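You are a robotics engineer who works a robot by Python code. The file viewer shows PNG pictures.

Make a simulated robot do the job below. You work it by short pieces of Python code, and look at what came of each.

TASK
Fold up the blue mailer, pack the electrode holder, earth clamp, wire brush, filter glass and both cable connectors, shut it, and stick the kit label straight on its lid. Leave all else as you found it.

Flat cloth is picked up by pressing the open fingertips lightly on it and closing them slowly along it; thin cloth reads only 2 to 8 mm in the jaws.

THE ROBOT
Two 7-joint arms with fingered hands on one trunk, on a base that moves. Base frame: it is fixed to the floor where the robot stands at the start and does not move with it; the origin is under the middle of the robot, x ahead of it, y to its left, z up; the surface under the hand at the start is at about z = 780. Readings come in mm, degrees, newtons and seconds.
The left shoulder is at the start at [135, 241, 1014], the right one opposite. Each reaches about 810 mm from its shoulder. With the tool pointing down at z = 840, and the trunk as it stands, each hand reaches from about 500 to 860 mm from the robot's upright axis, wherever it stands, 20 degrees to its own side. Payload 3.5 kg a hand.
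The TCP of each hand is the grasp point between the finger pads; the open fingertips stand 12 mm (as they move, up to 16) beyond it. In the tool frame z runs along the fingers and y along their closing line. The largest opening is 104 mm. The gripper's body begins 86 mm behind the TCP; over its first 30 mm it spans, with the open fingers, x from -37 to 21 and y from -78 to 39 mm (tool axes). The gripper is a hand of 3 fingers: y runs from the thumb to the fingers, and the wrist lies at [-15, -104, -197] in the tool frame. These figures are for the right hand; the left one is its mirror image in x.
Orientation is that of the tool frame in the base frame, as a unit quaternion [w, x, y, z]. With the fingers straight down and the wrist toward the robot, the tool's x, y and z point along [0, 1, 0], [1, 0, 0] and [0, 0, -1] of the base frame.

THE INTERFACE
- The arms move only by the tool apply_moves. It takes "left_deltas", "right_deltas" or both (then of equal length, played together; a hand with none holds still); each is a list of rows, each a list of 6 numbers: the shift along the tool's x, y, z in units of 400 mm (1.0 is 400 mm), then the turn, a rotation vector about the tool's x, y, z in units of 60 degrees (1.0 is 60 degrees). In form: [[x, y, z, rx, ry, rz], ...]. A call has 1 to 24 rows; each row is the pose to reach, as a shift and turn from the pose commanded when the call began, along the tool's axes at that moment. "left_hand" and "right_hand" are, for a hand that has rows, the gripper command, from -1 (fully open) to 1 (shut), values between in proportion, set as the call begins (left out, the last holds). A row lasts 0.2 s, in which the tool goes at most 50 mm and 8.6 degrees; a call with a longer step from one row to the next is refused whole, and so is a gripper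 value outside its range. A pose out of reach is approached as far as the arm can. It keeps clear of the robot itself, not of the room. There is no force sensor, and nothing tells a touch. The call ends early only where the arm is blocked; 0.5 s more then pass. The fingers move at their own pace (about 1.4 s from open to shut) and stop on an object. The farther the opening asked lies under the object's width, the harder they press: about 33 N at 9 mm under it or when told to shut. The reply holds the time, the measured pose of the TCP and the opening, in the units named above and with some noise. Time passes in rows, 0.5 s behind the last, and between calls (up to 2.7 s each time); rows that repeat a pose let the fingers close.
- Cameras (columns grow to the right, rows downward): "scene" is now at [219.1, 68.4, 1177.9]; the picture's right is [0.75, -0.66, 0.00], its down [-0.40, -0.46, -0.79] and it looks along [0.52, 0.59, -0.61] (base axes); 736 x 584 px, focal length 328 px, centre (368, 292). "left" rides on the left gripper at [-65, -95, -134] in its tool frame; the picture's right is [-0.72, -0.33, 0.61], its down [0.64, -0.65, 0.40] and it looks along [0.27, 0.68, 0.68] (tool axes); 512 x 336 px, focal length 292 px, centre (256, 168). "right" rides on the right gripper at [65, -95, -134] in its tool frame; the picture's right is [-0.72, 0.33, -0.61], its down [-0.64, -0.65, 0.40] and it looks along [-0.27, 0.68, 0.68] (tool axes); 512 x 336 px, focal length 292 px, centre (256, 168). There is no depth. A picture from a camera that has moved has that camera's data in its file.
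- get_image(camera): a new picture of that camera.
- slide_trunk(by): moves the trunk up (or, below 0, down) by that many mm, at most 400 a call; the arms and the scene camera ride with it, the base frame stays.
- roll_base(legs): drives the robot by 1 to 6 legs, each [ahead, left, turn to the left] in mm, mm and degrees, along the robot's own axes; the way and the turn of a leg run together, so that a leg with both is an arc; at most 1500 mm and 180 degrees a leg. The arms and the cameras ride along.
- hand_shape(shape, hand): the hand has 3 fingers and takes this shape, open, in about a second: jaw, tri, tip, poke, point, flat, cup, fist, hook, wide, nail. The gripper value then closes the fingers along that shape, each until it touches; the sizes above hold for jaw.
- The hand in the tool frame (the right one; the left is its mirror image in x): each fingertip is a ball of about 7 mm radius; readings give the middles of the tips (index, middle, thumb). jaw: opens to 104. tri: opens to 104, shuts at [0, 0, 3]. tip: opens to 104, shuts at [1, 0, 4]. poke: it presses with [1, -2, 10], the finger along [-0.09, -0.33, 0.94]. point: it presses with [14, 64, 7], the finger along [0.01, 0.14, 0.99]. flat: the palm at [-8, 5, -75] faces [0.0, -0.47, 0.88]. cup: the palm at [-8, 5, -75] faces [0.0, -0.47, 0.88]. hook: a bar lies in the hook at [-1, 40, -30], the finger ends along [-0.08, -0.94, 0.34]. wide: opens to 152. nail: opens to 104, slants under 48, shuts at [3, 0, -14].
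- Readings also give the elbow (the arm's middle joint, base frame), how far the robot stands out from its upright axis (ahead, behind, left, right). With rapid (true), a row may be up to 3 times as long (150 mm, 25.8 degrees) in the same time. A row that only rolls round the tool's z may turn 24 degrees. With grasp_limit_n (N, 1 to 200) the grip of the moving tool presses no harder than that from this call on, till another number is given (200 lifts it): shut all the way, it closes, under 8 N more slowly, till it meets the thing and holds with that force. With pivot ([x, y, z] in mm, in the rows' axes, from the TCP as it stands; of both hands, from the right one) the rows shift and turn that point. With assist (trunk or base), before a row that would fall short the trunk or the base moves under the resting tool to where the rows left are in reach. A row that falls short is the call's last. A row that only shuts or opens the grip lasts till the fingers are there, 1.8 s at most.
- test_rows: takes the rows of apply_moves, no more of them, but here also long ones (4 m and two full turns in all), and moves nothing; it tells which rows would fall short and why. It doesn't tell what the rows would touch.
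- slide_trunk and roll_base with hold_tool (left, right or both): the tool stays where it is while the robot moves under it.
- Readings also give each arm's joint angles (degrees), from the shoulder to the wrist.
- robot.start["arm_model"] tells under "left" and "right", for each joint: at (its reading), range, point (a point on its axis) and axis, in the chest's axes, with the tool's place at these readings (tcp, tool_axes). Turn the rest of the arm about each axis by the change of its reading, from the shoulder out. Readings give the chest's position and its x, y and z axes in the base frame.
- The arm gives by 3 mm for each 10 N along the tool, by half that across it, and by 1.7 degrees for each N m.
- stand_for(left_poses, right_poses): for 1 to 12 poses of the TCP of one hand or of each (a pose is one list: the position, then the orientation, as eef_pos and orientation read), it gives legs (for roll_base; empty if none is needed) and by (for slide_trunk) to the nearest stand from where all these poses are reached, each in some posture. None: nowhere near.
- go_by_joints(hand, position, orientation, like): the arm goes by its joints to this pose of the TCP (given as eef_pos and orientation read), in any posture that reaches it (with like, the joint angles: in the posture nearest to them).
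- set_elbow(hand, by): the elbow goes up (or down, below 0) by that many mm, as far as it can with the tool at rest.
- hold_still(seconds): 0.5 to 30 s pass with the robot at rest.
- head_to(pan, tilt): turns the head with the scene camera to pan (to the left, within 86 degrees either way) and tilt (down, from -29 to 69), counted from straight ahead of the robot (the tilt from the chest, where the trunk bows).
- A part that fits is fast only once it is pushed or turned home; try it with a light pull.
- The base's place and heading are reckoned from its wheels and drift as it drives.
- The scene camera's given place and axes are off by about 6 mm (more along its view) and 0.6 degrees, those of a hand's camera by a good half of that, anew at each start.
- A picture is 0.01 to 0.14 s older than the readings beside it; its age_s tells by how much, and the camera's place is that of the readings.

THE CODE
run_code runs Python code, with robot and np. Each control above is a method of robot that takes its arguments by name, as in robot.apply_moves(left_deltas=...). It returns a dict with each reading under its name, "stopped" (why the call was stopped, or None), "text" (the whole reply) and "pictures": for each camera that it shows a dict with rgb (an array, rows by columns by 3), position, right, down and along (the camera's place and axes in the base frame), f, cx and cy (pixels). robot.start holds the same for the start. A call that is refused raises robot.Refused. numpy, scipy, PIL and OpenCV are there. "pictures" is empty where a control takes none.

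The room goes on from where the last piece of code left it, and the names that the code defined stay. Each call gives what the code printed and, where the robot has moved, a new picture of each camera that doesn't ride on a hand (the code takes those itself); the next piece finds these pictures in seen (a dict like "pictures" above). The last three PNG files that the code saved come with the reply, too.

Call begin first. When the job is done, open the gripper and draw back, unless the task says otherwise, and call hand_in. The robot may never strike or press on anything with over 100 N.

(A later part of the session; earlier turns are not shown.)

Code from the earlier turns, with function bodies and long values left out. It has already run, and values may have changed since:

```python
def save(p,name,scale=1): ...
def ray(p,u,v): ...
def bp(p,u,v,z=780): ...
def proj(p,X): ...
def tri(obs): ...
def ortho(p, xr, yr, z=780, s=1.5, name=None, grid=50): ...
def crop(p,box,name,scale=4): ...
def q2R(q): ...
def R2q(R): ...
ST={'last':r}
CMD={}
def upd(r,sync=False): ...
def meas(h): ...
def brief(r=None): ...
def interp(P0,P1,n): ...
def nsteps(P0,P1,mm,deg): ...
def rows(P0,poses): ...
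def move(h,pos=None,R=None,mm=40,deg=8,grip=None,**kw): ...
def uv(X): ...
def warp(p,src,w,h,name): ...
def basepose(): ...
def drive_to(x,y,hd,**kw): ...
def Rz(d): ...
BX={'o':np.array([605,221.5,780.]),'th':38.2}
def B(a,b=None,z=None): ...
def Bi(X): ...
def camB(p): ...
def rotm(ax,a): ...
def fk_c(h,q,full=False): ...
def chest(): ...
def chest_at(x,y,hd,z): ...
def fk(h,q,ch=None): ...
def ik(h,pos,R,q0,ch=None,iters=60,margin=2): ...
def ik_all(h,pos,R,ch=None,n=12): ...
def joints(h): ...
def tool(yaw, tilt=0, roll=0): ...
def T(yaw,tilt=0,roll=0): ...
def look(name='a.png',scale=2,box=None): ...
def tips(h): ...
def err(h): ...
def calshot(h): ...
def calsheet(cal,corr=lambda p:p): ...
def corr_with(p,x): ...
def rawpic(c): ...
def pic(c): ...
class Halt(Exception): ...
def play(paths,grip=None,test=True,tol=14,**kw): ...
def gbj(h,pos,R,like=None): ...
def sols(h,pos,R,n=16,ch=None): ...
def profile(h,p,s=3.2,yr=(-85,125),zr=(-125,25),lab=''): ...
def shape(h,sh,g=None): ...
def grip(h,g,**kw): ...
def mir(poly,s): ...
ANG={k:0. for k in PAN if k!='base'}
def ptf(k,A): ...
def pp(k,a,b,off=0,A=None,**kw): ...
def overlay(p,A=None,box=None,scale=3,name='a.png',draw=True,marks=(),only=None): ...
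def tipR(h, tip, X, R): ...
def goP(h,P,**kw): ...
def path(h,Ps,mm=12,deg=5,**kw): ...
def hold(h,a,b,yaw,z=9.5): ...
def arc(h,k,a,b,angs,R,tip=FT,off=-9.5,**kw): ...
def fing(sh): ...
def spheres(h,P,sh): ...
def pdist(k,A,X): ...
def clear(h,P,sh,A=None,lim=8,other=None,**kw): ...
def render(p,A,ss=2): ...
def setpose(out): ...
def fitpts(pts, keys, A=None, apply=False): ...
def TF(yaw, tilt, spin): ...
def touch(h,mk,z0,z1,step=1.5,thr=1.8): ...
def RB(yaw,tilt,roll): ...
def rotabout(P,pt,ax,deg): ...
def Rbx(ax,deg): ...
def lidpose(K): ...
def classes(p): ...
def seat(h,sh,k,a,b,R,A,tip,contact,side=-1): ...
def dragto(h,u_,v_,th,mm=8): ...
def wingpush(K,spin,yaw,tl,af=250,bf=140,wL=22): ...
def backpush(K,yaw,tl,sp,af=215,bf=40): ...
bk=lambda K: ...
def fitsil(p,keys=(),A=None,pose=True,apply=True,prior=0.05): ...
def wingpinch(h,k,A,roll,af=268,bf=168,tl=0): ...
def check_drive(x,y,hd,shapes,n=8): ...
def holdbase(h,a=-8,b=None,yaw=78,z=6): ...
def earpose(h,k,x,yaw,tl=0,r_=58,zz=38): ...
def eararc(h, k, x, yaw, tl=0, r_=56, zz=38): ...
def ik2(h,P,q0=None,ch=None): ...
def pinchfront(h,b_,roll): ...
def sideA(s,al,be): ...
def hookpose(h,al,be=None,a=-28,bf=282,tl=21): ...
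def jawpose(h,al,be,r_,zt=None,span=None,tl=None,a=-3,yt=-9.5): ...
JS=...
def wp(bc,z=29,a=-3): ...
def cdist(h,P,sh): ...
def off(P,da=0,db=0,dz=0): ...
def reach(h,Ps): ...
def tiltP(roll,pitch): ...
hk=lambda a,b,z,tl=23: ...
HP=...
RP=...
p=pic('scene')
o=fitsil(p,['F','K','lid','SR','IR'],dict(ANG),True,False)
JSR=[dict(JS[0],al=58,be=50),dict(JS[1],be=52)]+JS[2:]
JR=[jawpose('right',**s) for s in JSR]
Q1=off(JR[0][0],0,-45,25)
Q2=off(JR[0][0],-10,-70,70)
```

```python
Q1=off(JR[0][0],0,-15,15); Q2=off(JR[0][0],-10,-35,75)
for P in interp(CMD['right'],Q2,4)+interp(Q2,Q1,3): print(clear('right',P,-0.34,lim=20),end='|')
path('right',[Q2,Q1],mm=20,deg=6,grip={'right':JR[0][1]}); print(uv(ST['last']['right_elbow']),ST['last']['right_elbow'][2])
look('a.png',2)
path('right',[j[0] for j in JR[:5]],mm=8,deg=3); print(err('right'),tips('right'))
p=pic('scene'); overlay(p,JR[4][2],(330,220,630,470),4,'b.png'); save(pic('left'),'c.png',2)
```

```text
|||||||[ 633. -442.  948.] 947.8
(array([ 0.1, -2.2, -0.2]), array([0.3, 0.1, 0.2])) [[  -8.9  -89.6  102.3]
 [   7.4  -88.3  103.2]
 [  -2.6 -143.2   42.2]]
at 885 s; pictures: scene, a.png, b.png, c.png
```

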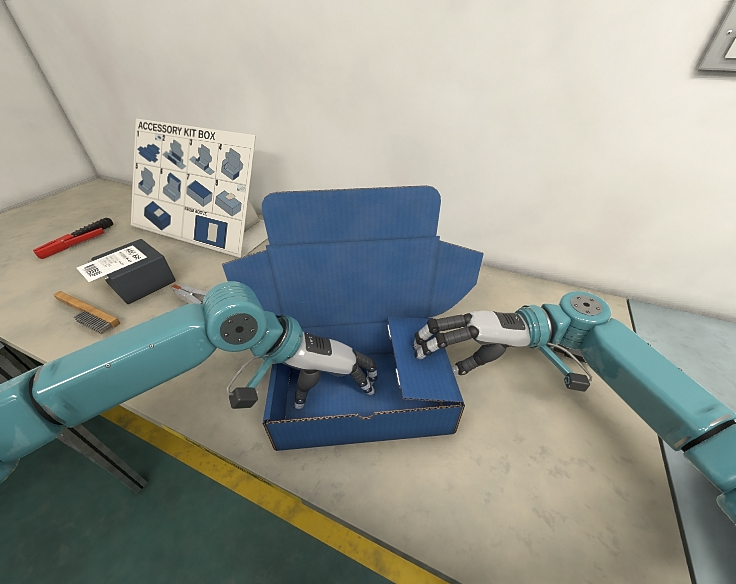

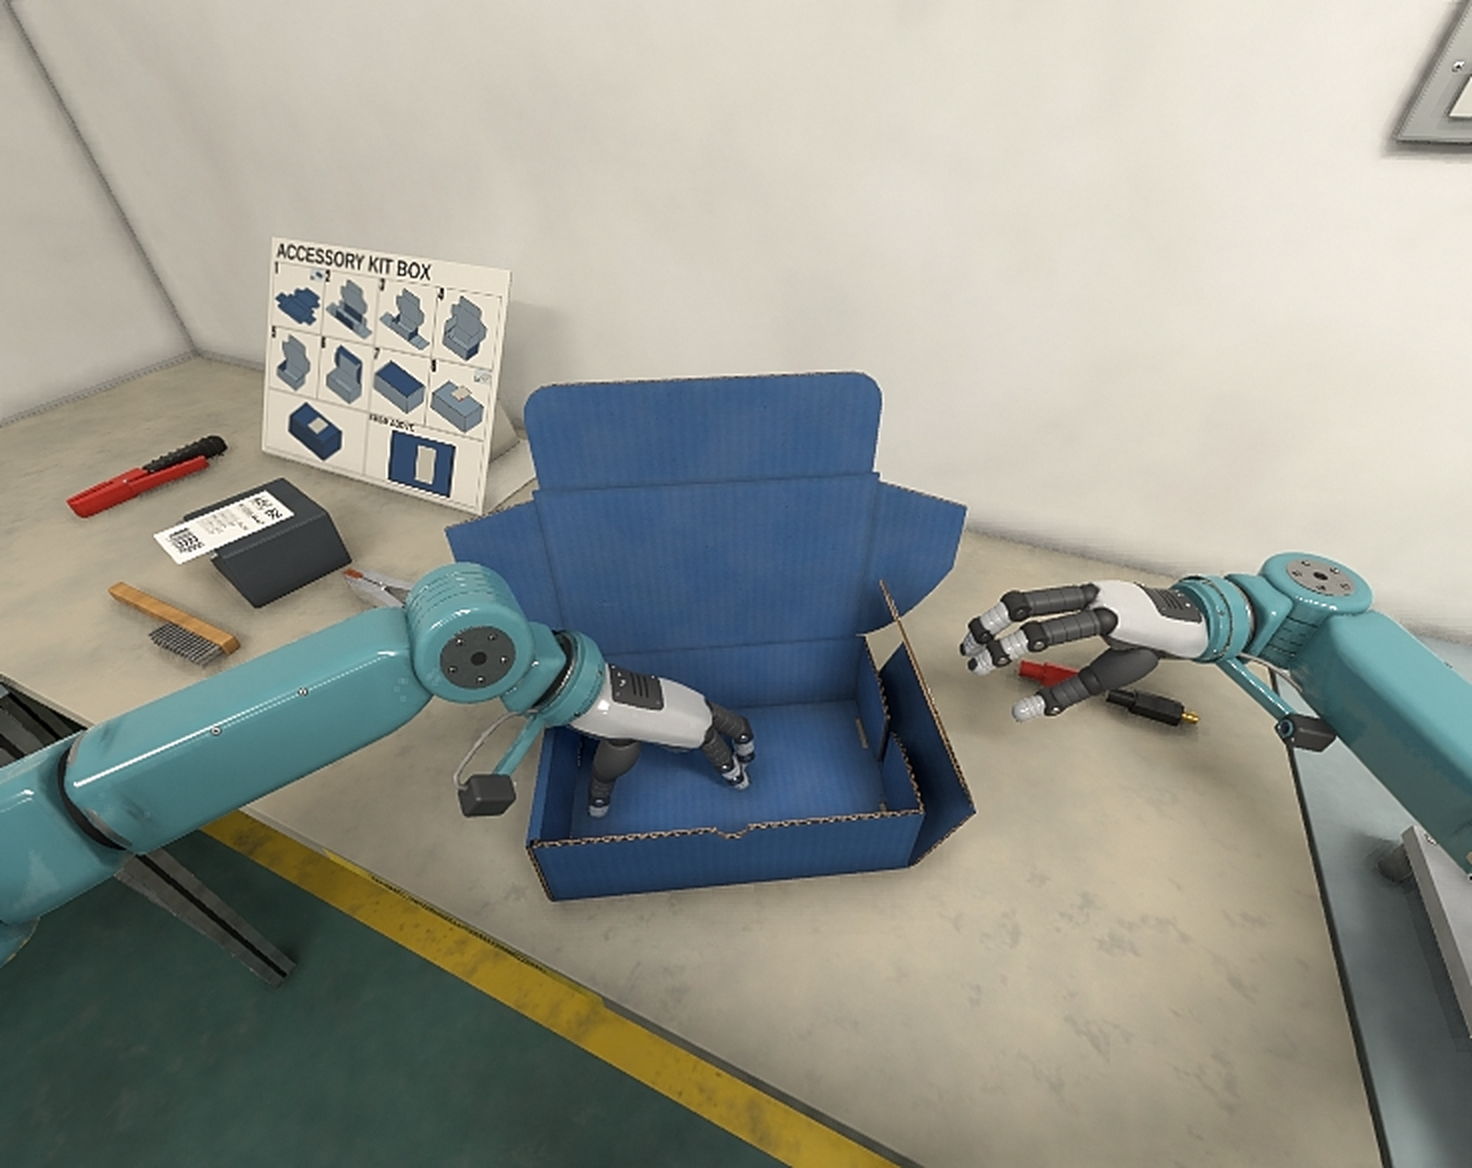

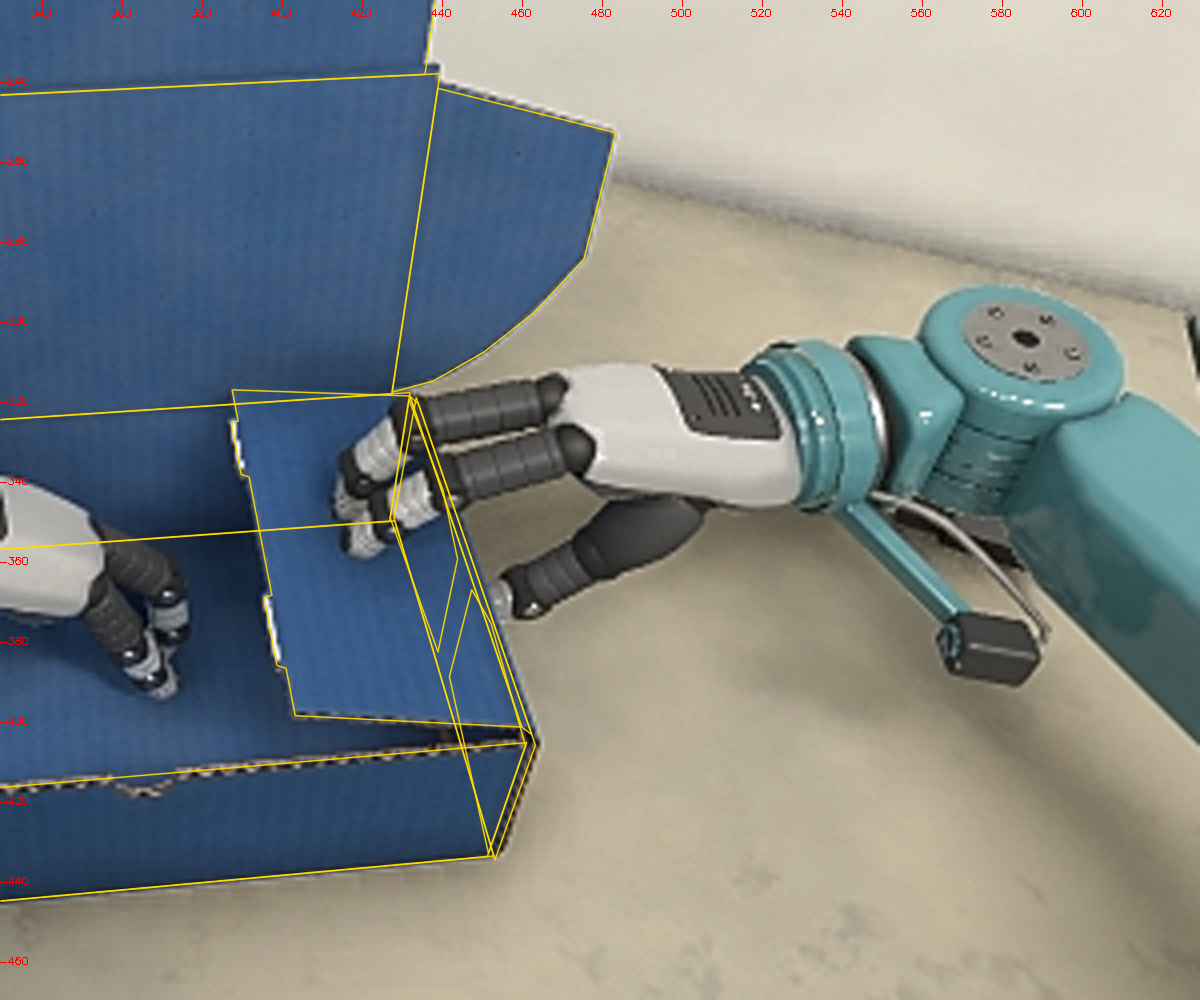

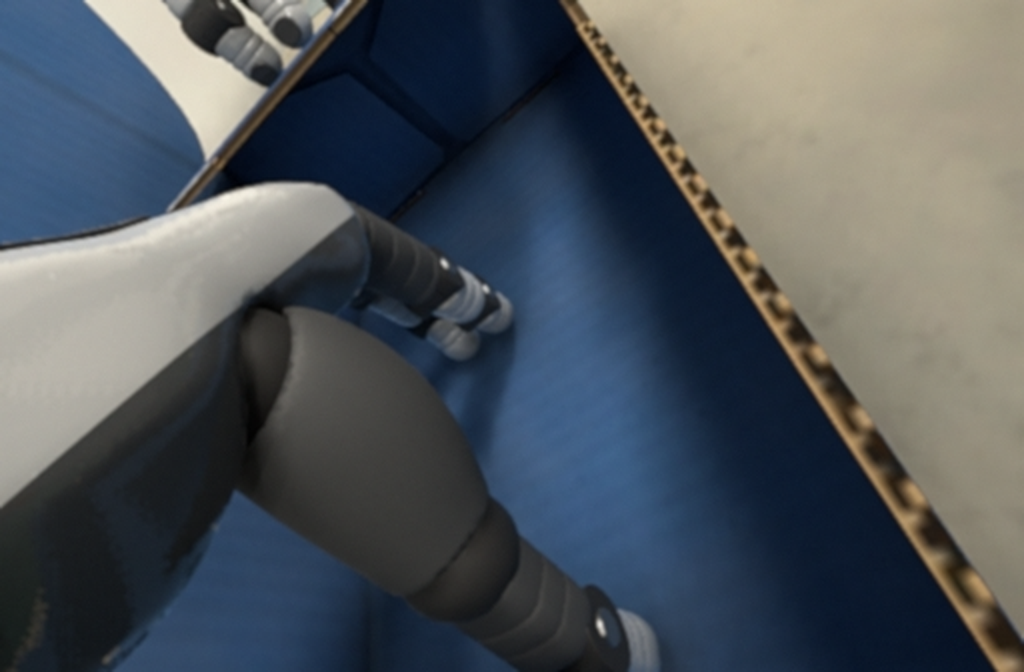

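```python
for i,j in enumerate(JR[5:9]): play({'right':[j[0]]},{'right':j[1]},**({'grasp_limit_n':15} if i==0 else {}))
print(err('right'),tips('right'))
p=pic('scene'); overlay(p,JR[8][2],(330,220,630,470),4,'b.png'); save(pic('left'),'c.png',2)
```

```text
(array([0.9, 0.1, 0.4]), array([ 0. , -0.3, -0.1])) [[  -7.8  -85.3   69.5]
 [   9.3  -85.3   68.4]
 [  -1.5 -142.6   38. ]]
at 891 s; pictures: scene, b.png, c.png
```

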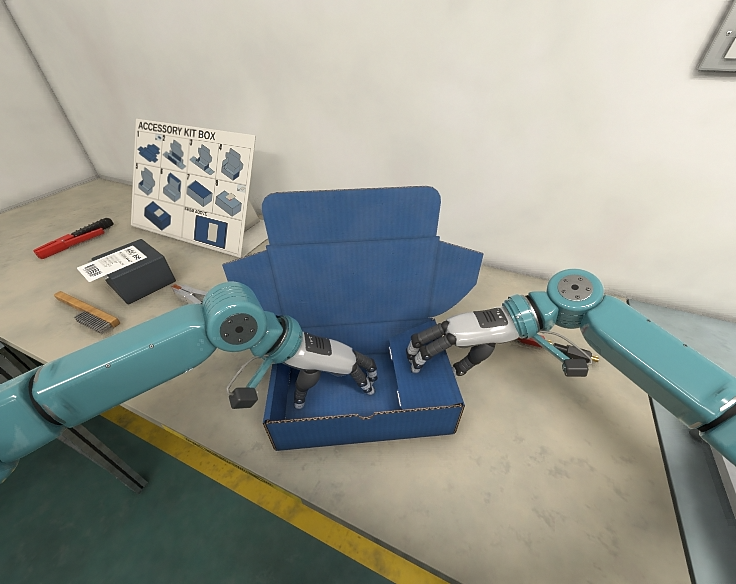

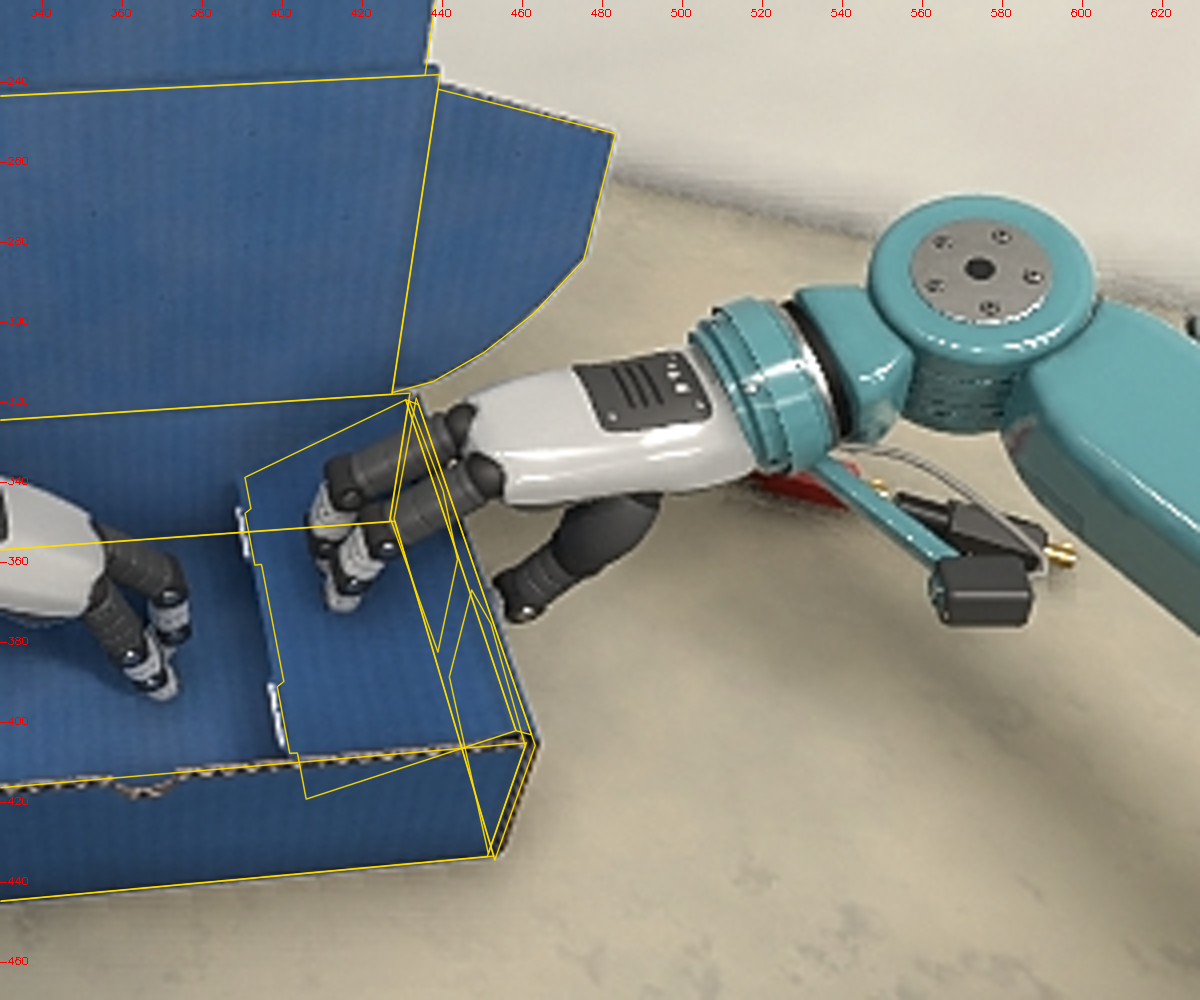

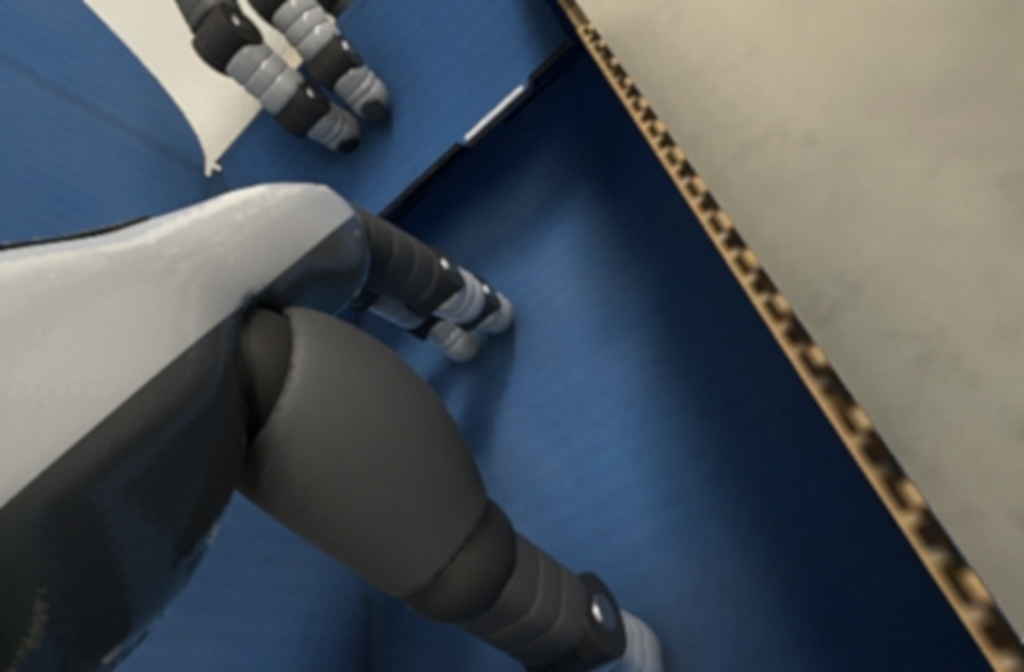

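```python
for j in JR[9:15]: play({'right':[j[0]]},{'right':j[1]})
print(err('right'),tips('right')); save(pic('left'),'a.png',2)
RR=T(90,0)
def wr(bc,z,a=-3): return (B(a,-bc,z)-RR[:,2]*3.3,RR)
play({'right':[wr(124.5,35.5),wr(126,36)]},{'right':0.7},grasp_limit_n=25); print(err('right'),tips('right'))
play({'right':[wr(128,37),wr(129.5,38),wr(130,38.5)]},{'right':1},grasp_limit_n=200); upd(robot.hold_still(seconds=0.8)); print(err('right'),tips('right'),ST['last']['right_gripper_width'])
p=pic('left'); save(p,'b.png',2); crop(p,(170,0,320,130),'c.png',7)
```

```text
(array([ 0.3, -1.1,  1.1]), array([ 0. , -0. ,  0.2])) [[  -8.8 -106.7   37.4]
 [   8.  -106.8   37.2]
 [  -3.3 -141.5   36.2]]
(array([0.2, 1.3, 1.3]), array([ 0.3, -0.3,  0.1])) [[  -7.4 -109.1   37.3]
 [   8.  -107.9   37.4]
 [  -2.2 -141.7   38.8]]
(array([ 0.1,  2.2, -0.1]), array([ 0.3, -0.2,  0.1])) [[  -6.7 -112.6   38.6]
 [   6.9 -112.    37.7]
 [  -3.  -143.6   39.6]] 17.2
at 903 s; pictures: scene, a.png, b.png, c.png
```

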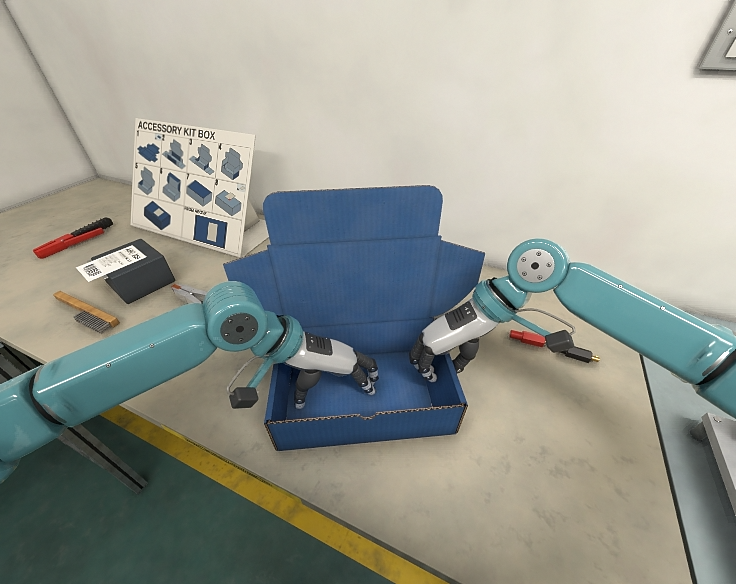

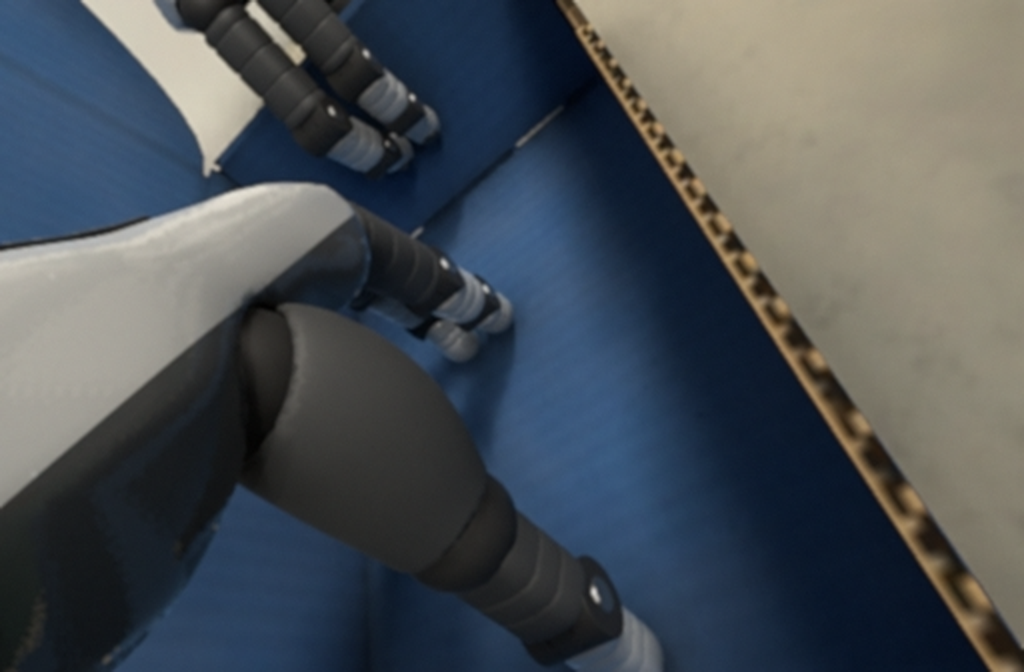

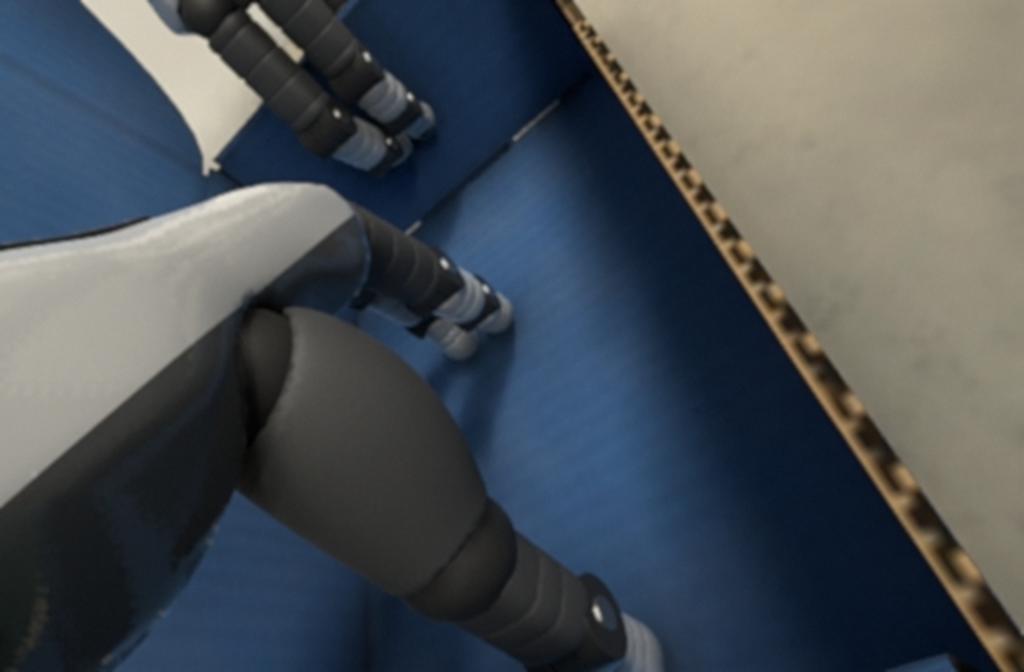

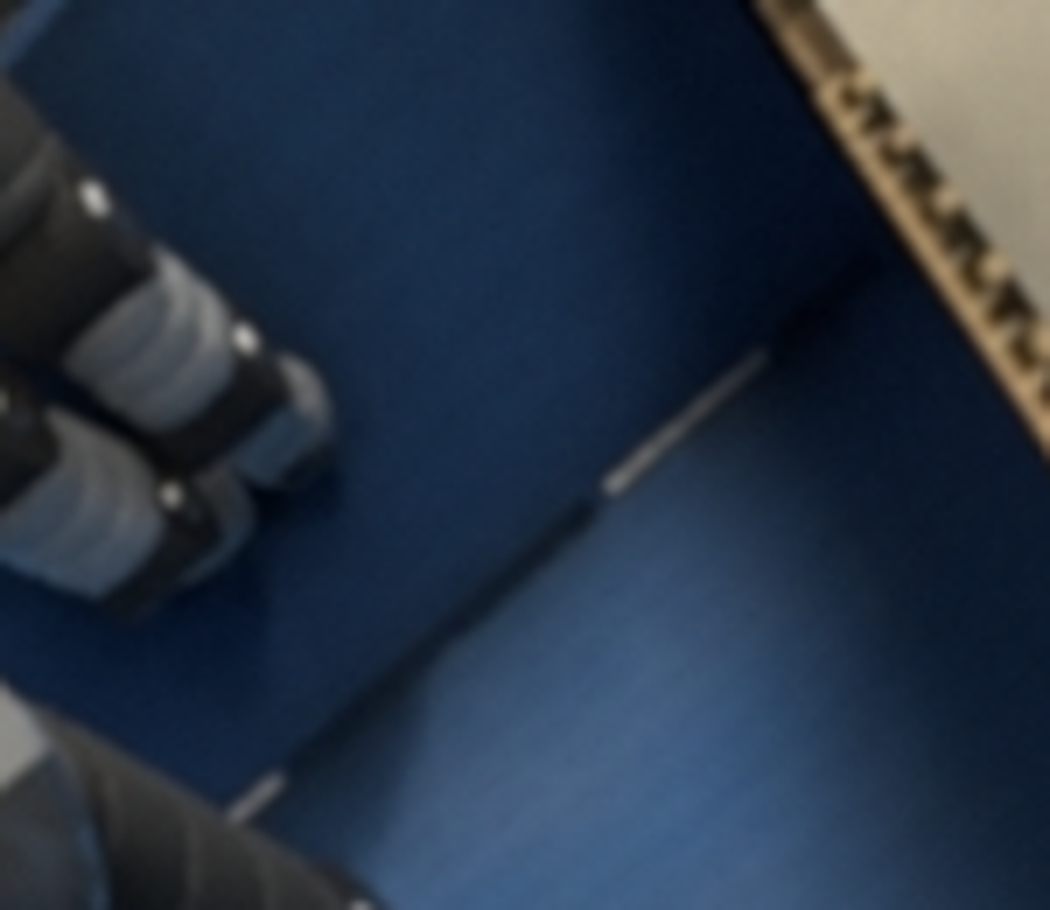

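```python
for bc,z in ((129,40.5),(129,42.5),(129,44.5)):
    play({'right':[wr(bc,z)]*3},{'right':1}); w=ST['last']['right_gripper_width']; print(err('right'),tips('right'),w)
    if w<10: break
p=pic('left'); save(p,'b.png',2); crop(p,(170,0,320,130),'c.png',7)
```

```text
(array([-0.6,  0.2, -3.4]), array([-0.3, -0.1,  0.1])) [[  -4.7 -121.3   37.7]
 [   8.1 -120.2   37.4]
 [  -1.  -138.7   39.1]] 8.4
at 907 s; pictures: scene, b.png, c.png
```

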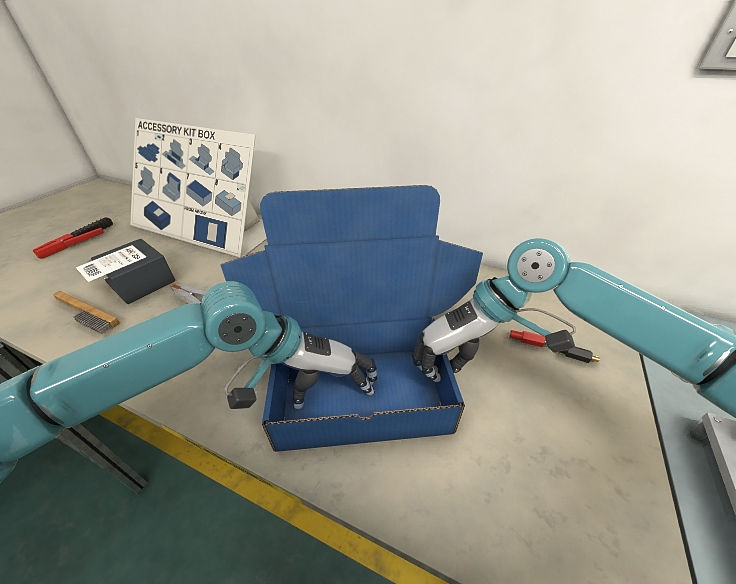

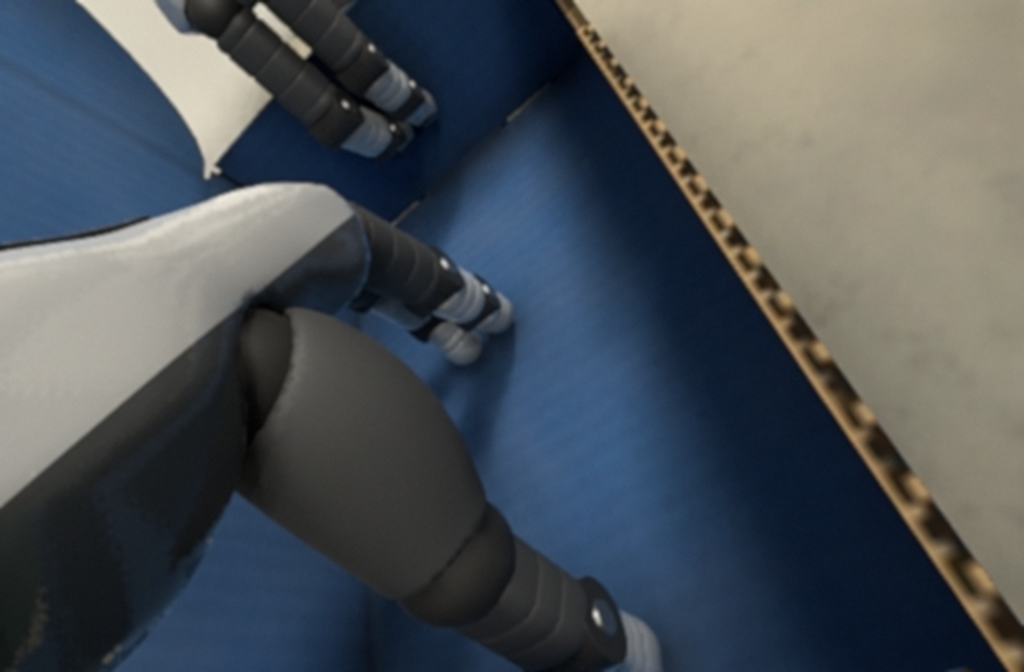

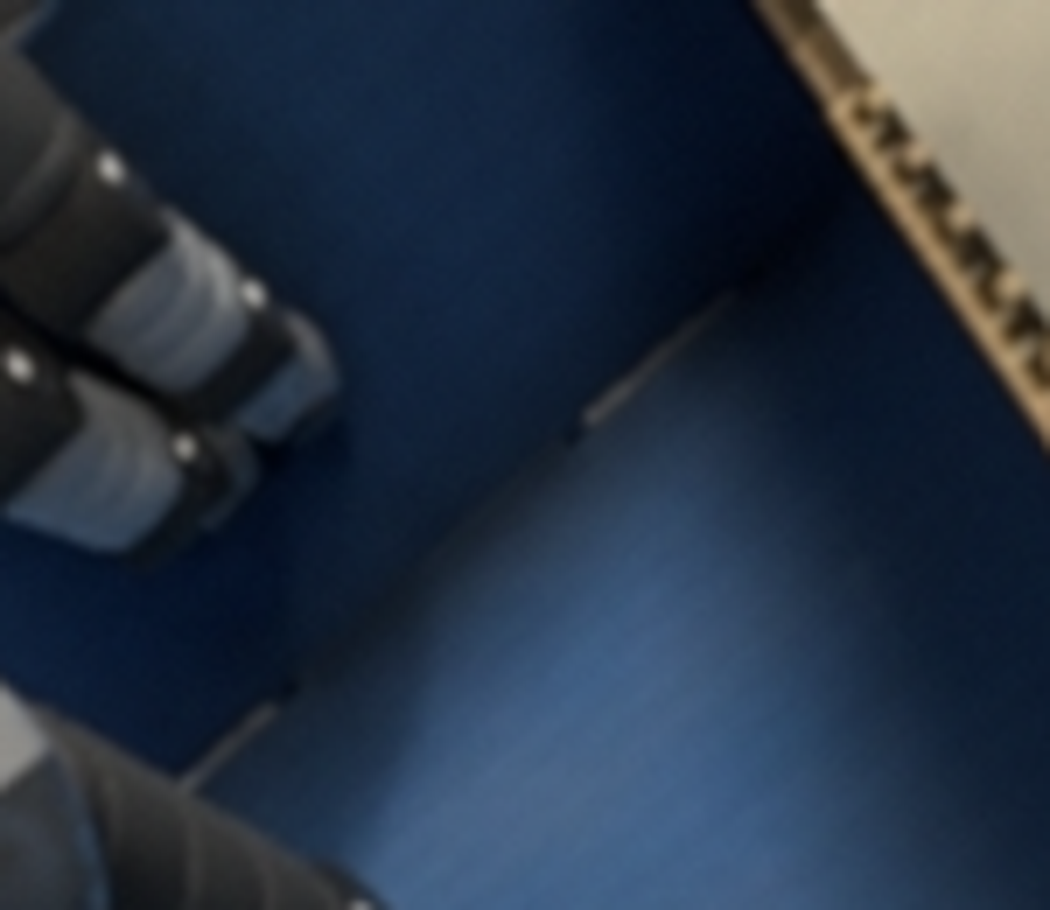

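```python
play({'right':[wr(129.5,37),wr(130,34),wr(130,31.5),wr(130,31.5)]}); print(err('right'),ST['last']['right_gripper_width'])
play({'right':[wr(130,34)]*2},{'right':0.1}); upd(robot.hold_still(seconds=1.0))
p=pic('left'); crop(p,(170,0,320,130),'a.png',7)
ANG.update(SR=90,sR=90,IR=90,eFR=90,eKR=90)
path('right',[wr(130,125),(B(-20,-230,170),T(75))],mm=25,deg=8)
path('left',[off(CMD['left'],0,0,25)],mm=8); path('left',[off(CMD['left'],-10,0,100),(B(-60,220,190),T(-70))],mm=25,deg=8)
p=pic('scene'); o=fitsil(p,['F','K','lid','wL','wR','tuck'],dict(ANG),True,True); overlay(p,ANG,(200,160,560,470),4,'b.png'); crop(p,(240,300,490,460),'c.png',5)
```

```text
(array([-0.2,  0.9,  5. ]), array([-0. , -0.5, -0.1])) 8.8
{'da': -0.7, 'db': 1.4, 'th': 0.5, 'F': 90.0, 'K': 87.9, 'lid': 0.2, 'wL': -6.9, 'wR': -0.2, 'tuck': -0.1} 687
at 924 s; pictures: scene, a.png, b.png, c.png
```

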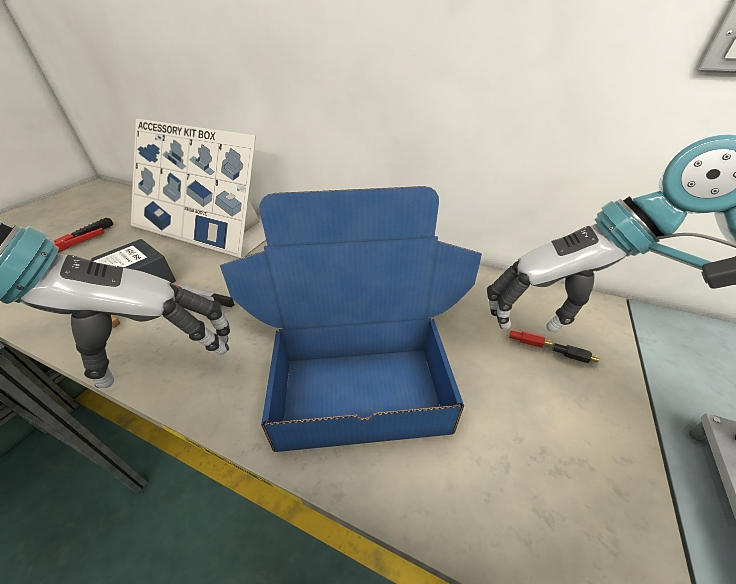

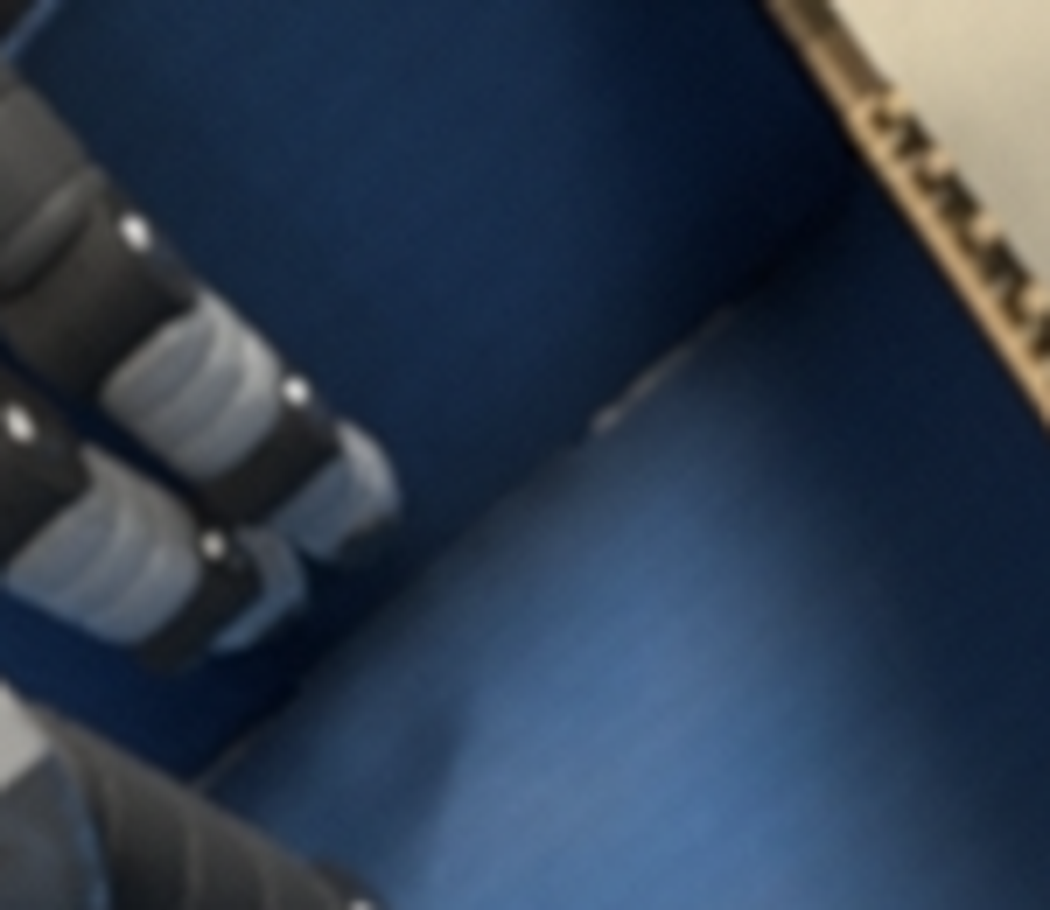

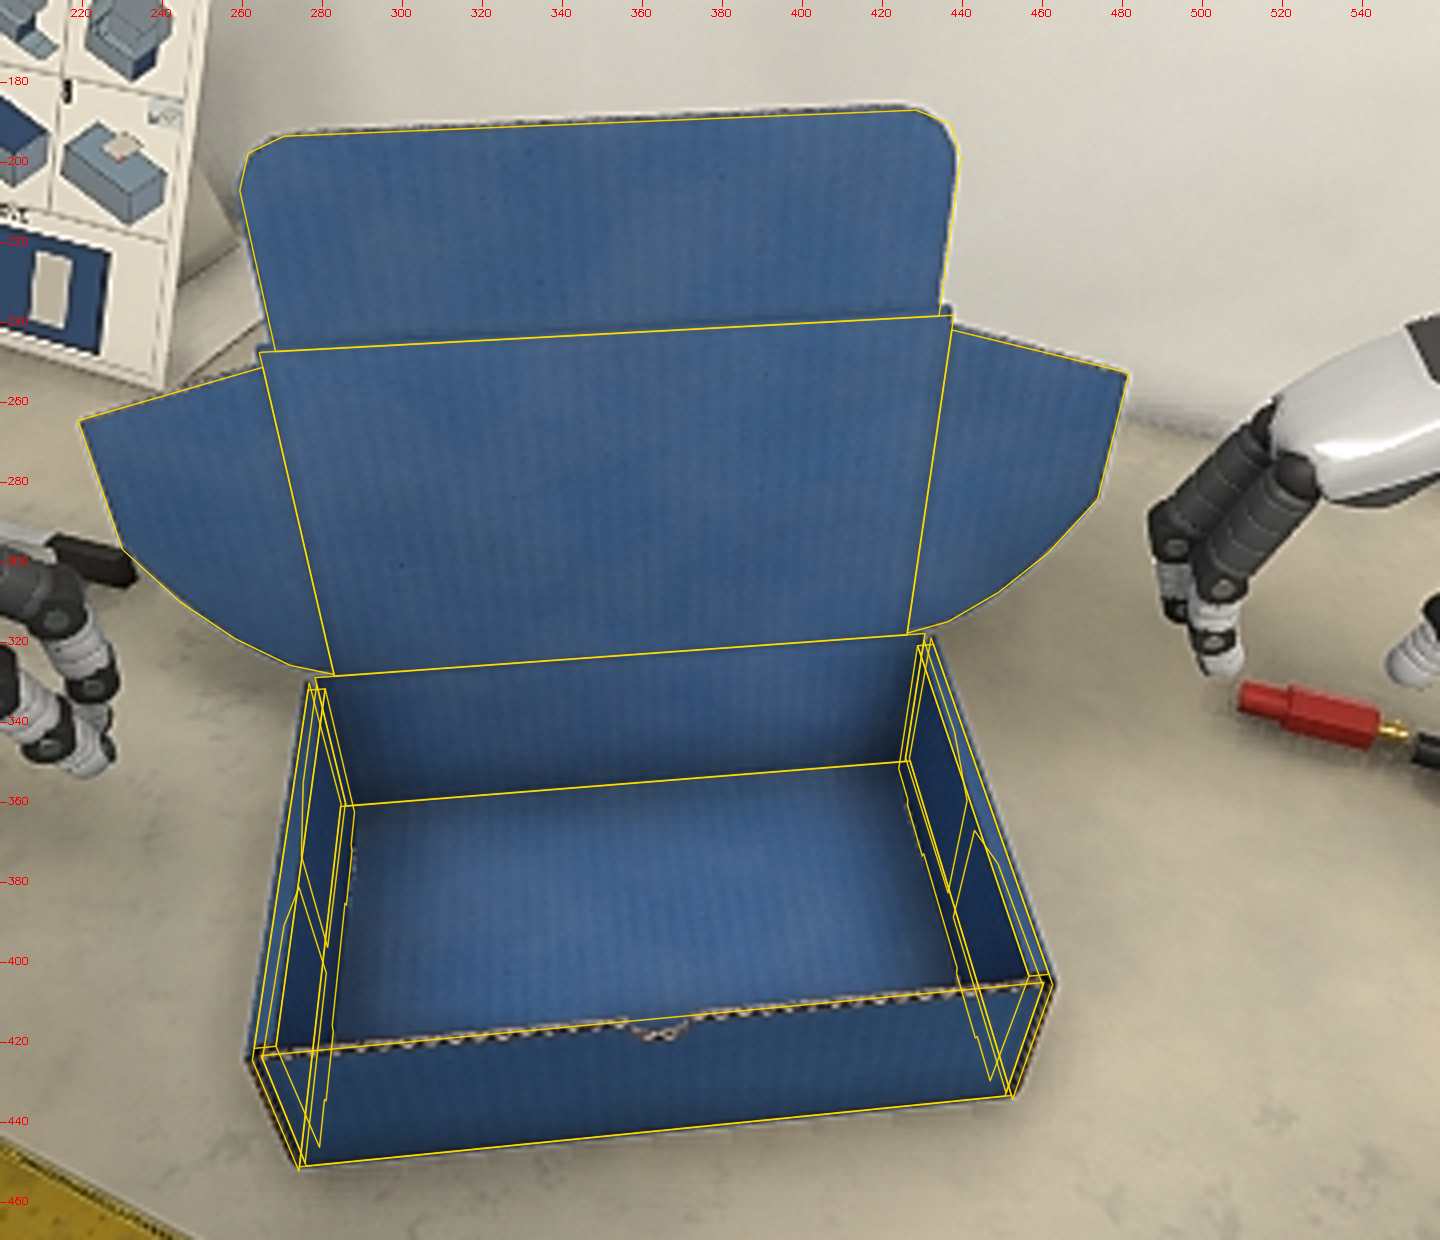

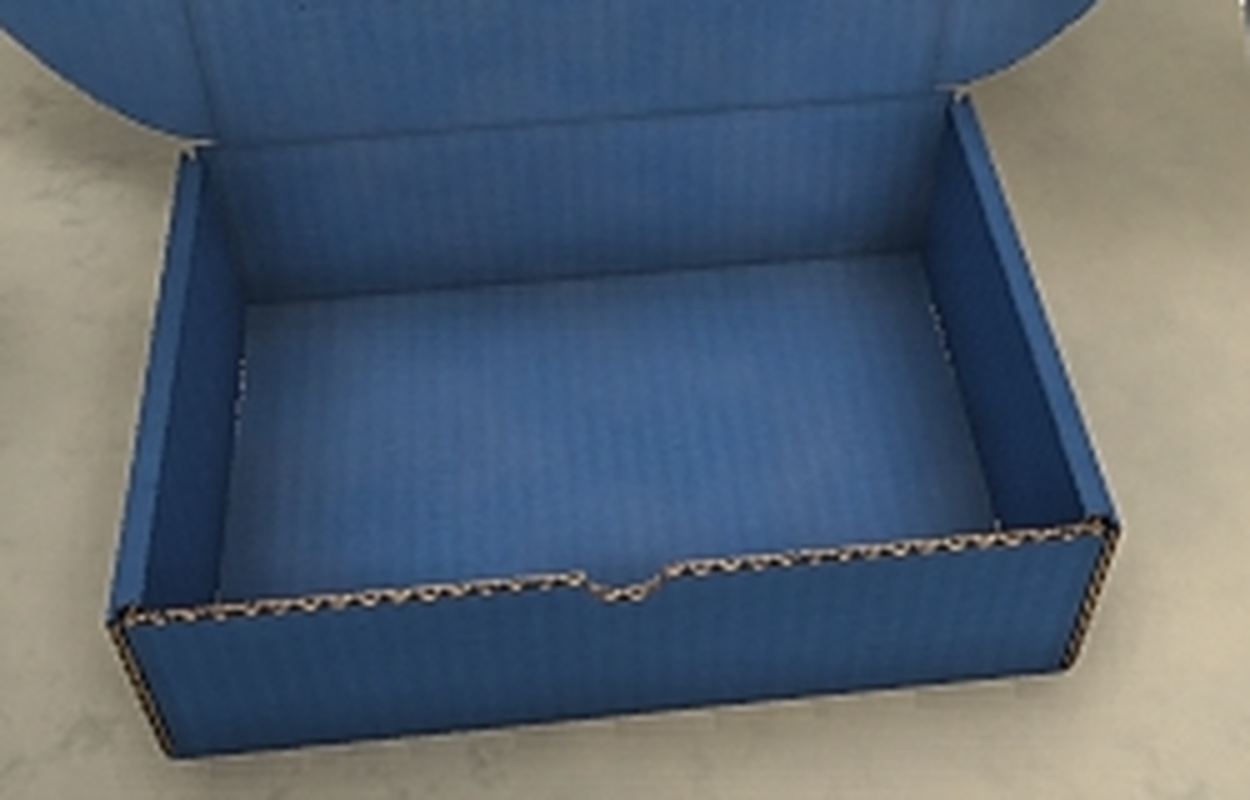

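```python
print(BX,uv(BX['o']))
```

```text
{'o': array([583.3, 308.3, 780. ]), 'th': 54.40000000000001} [658.  48. 780.]
at 924 s; pictures: none, as the robot has not moved
```

```python
def camU(p):
    R=Rz(23.7).T; q=dict(p); q['position']=R@np.array(p['position'])
    for k in('right','down','along'): q[k]=R@np.array(p[k])
    return q
def W(u,v,z): return Rz(23.7)@np.array([u,v,780.+z])
def Wi(X): return Rz(23.7).T@np.array(X,float)-[0,0,780]
def TW(yaw,tilt=0,roll=0): return tool(23.7+yaw,tilt,roll)
ps=pic('scene')
for u,v in ((510,334),(551,343),(554,346),(598,359)): print(Wi(bp(ps,u,v,791)).round())
Pc=(W(850,-235,130),TW(7))
print(reach('right',[Pc]), clear('right',Pc,0.1,lim=60))
Pl=(W(520,380,200),TW(10))
print(reach('left',[Pl]))
```

```text
[ 894. -161.   11.]
[ 903. -235.   11.]
[ 897. -240.   11.]
[ 898. -313.   11.]
ok 
ok
at 927 s; pictures: scene
```

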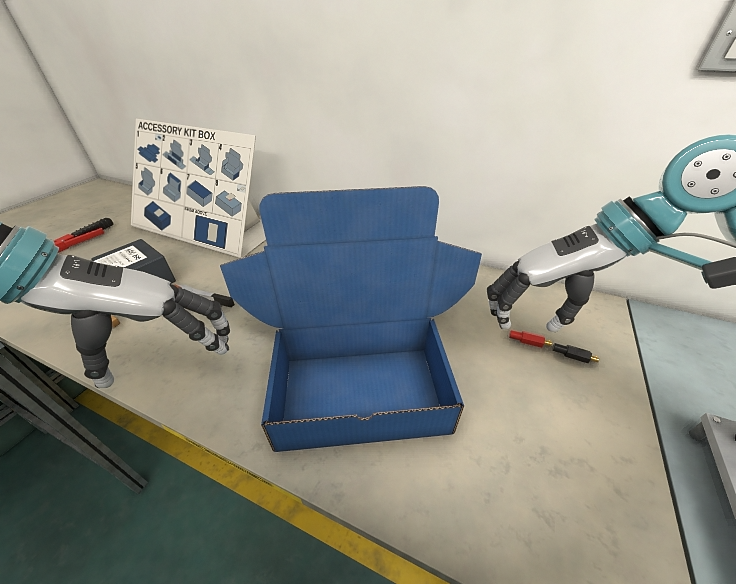

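```python
def chk(h,Ps,sh,lim=25,A=None):
    P0=CMD[h]; out=[]
    for P in Ps:
        for Q in interp(P0,P,max(3,nsteps(P0,P,20,8))):
            c=clear(h,Q,sh,A,lim=lim)
            if c: out.append((tuple(Bi(Q[0]).round().astype(int).tolist()),c))
        P0=P
    return out
print(chk('right',[Pc],0.1,40),chk('left',[Pl],-1,40))
path('right',[Pc],mm=35,deg=8); path('left',[Pl],mm=35,deg=8)
ps=pic('scene'); pr=pic('right'); pl=pic('left')
save(pr,'a.png',2); save(pl,'b.png',2); ortho(camU(ps),(500,1100),(250,1100),791,1.6,'c.png');
```

```text
[] []
at 937 s; pictures: scene, a.png, b.png, c.png
```

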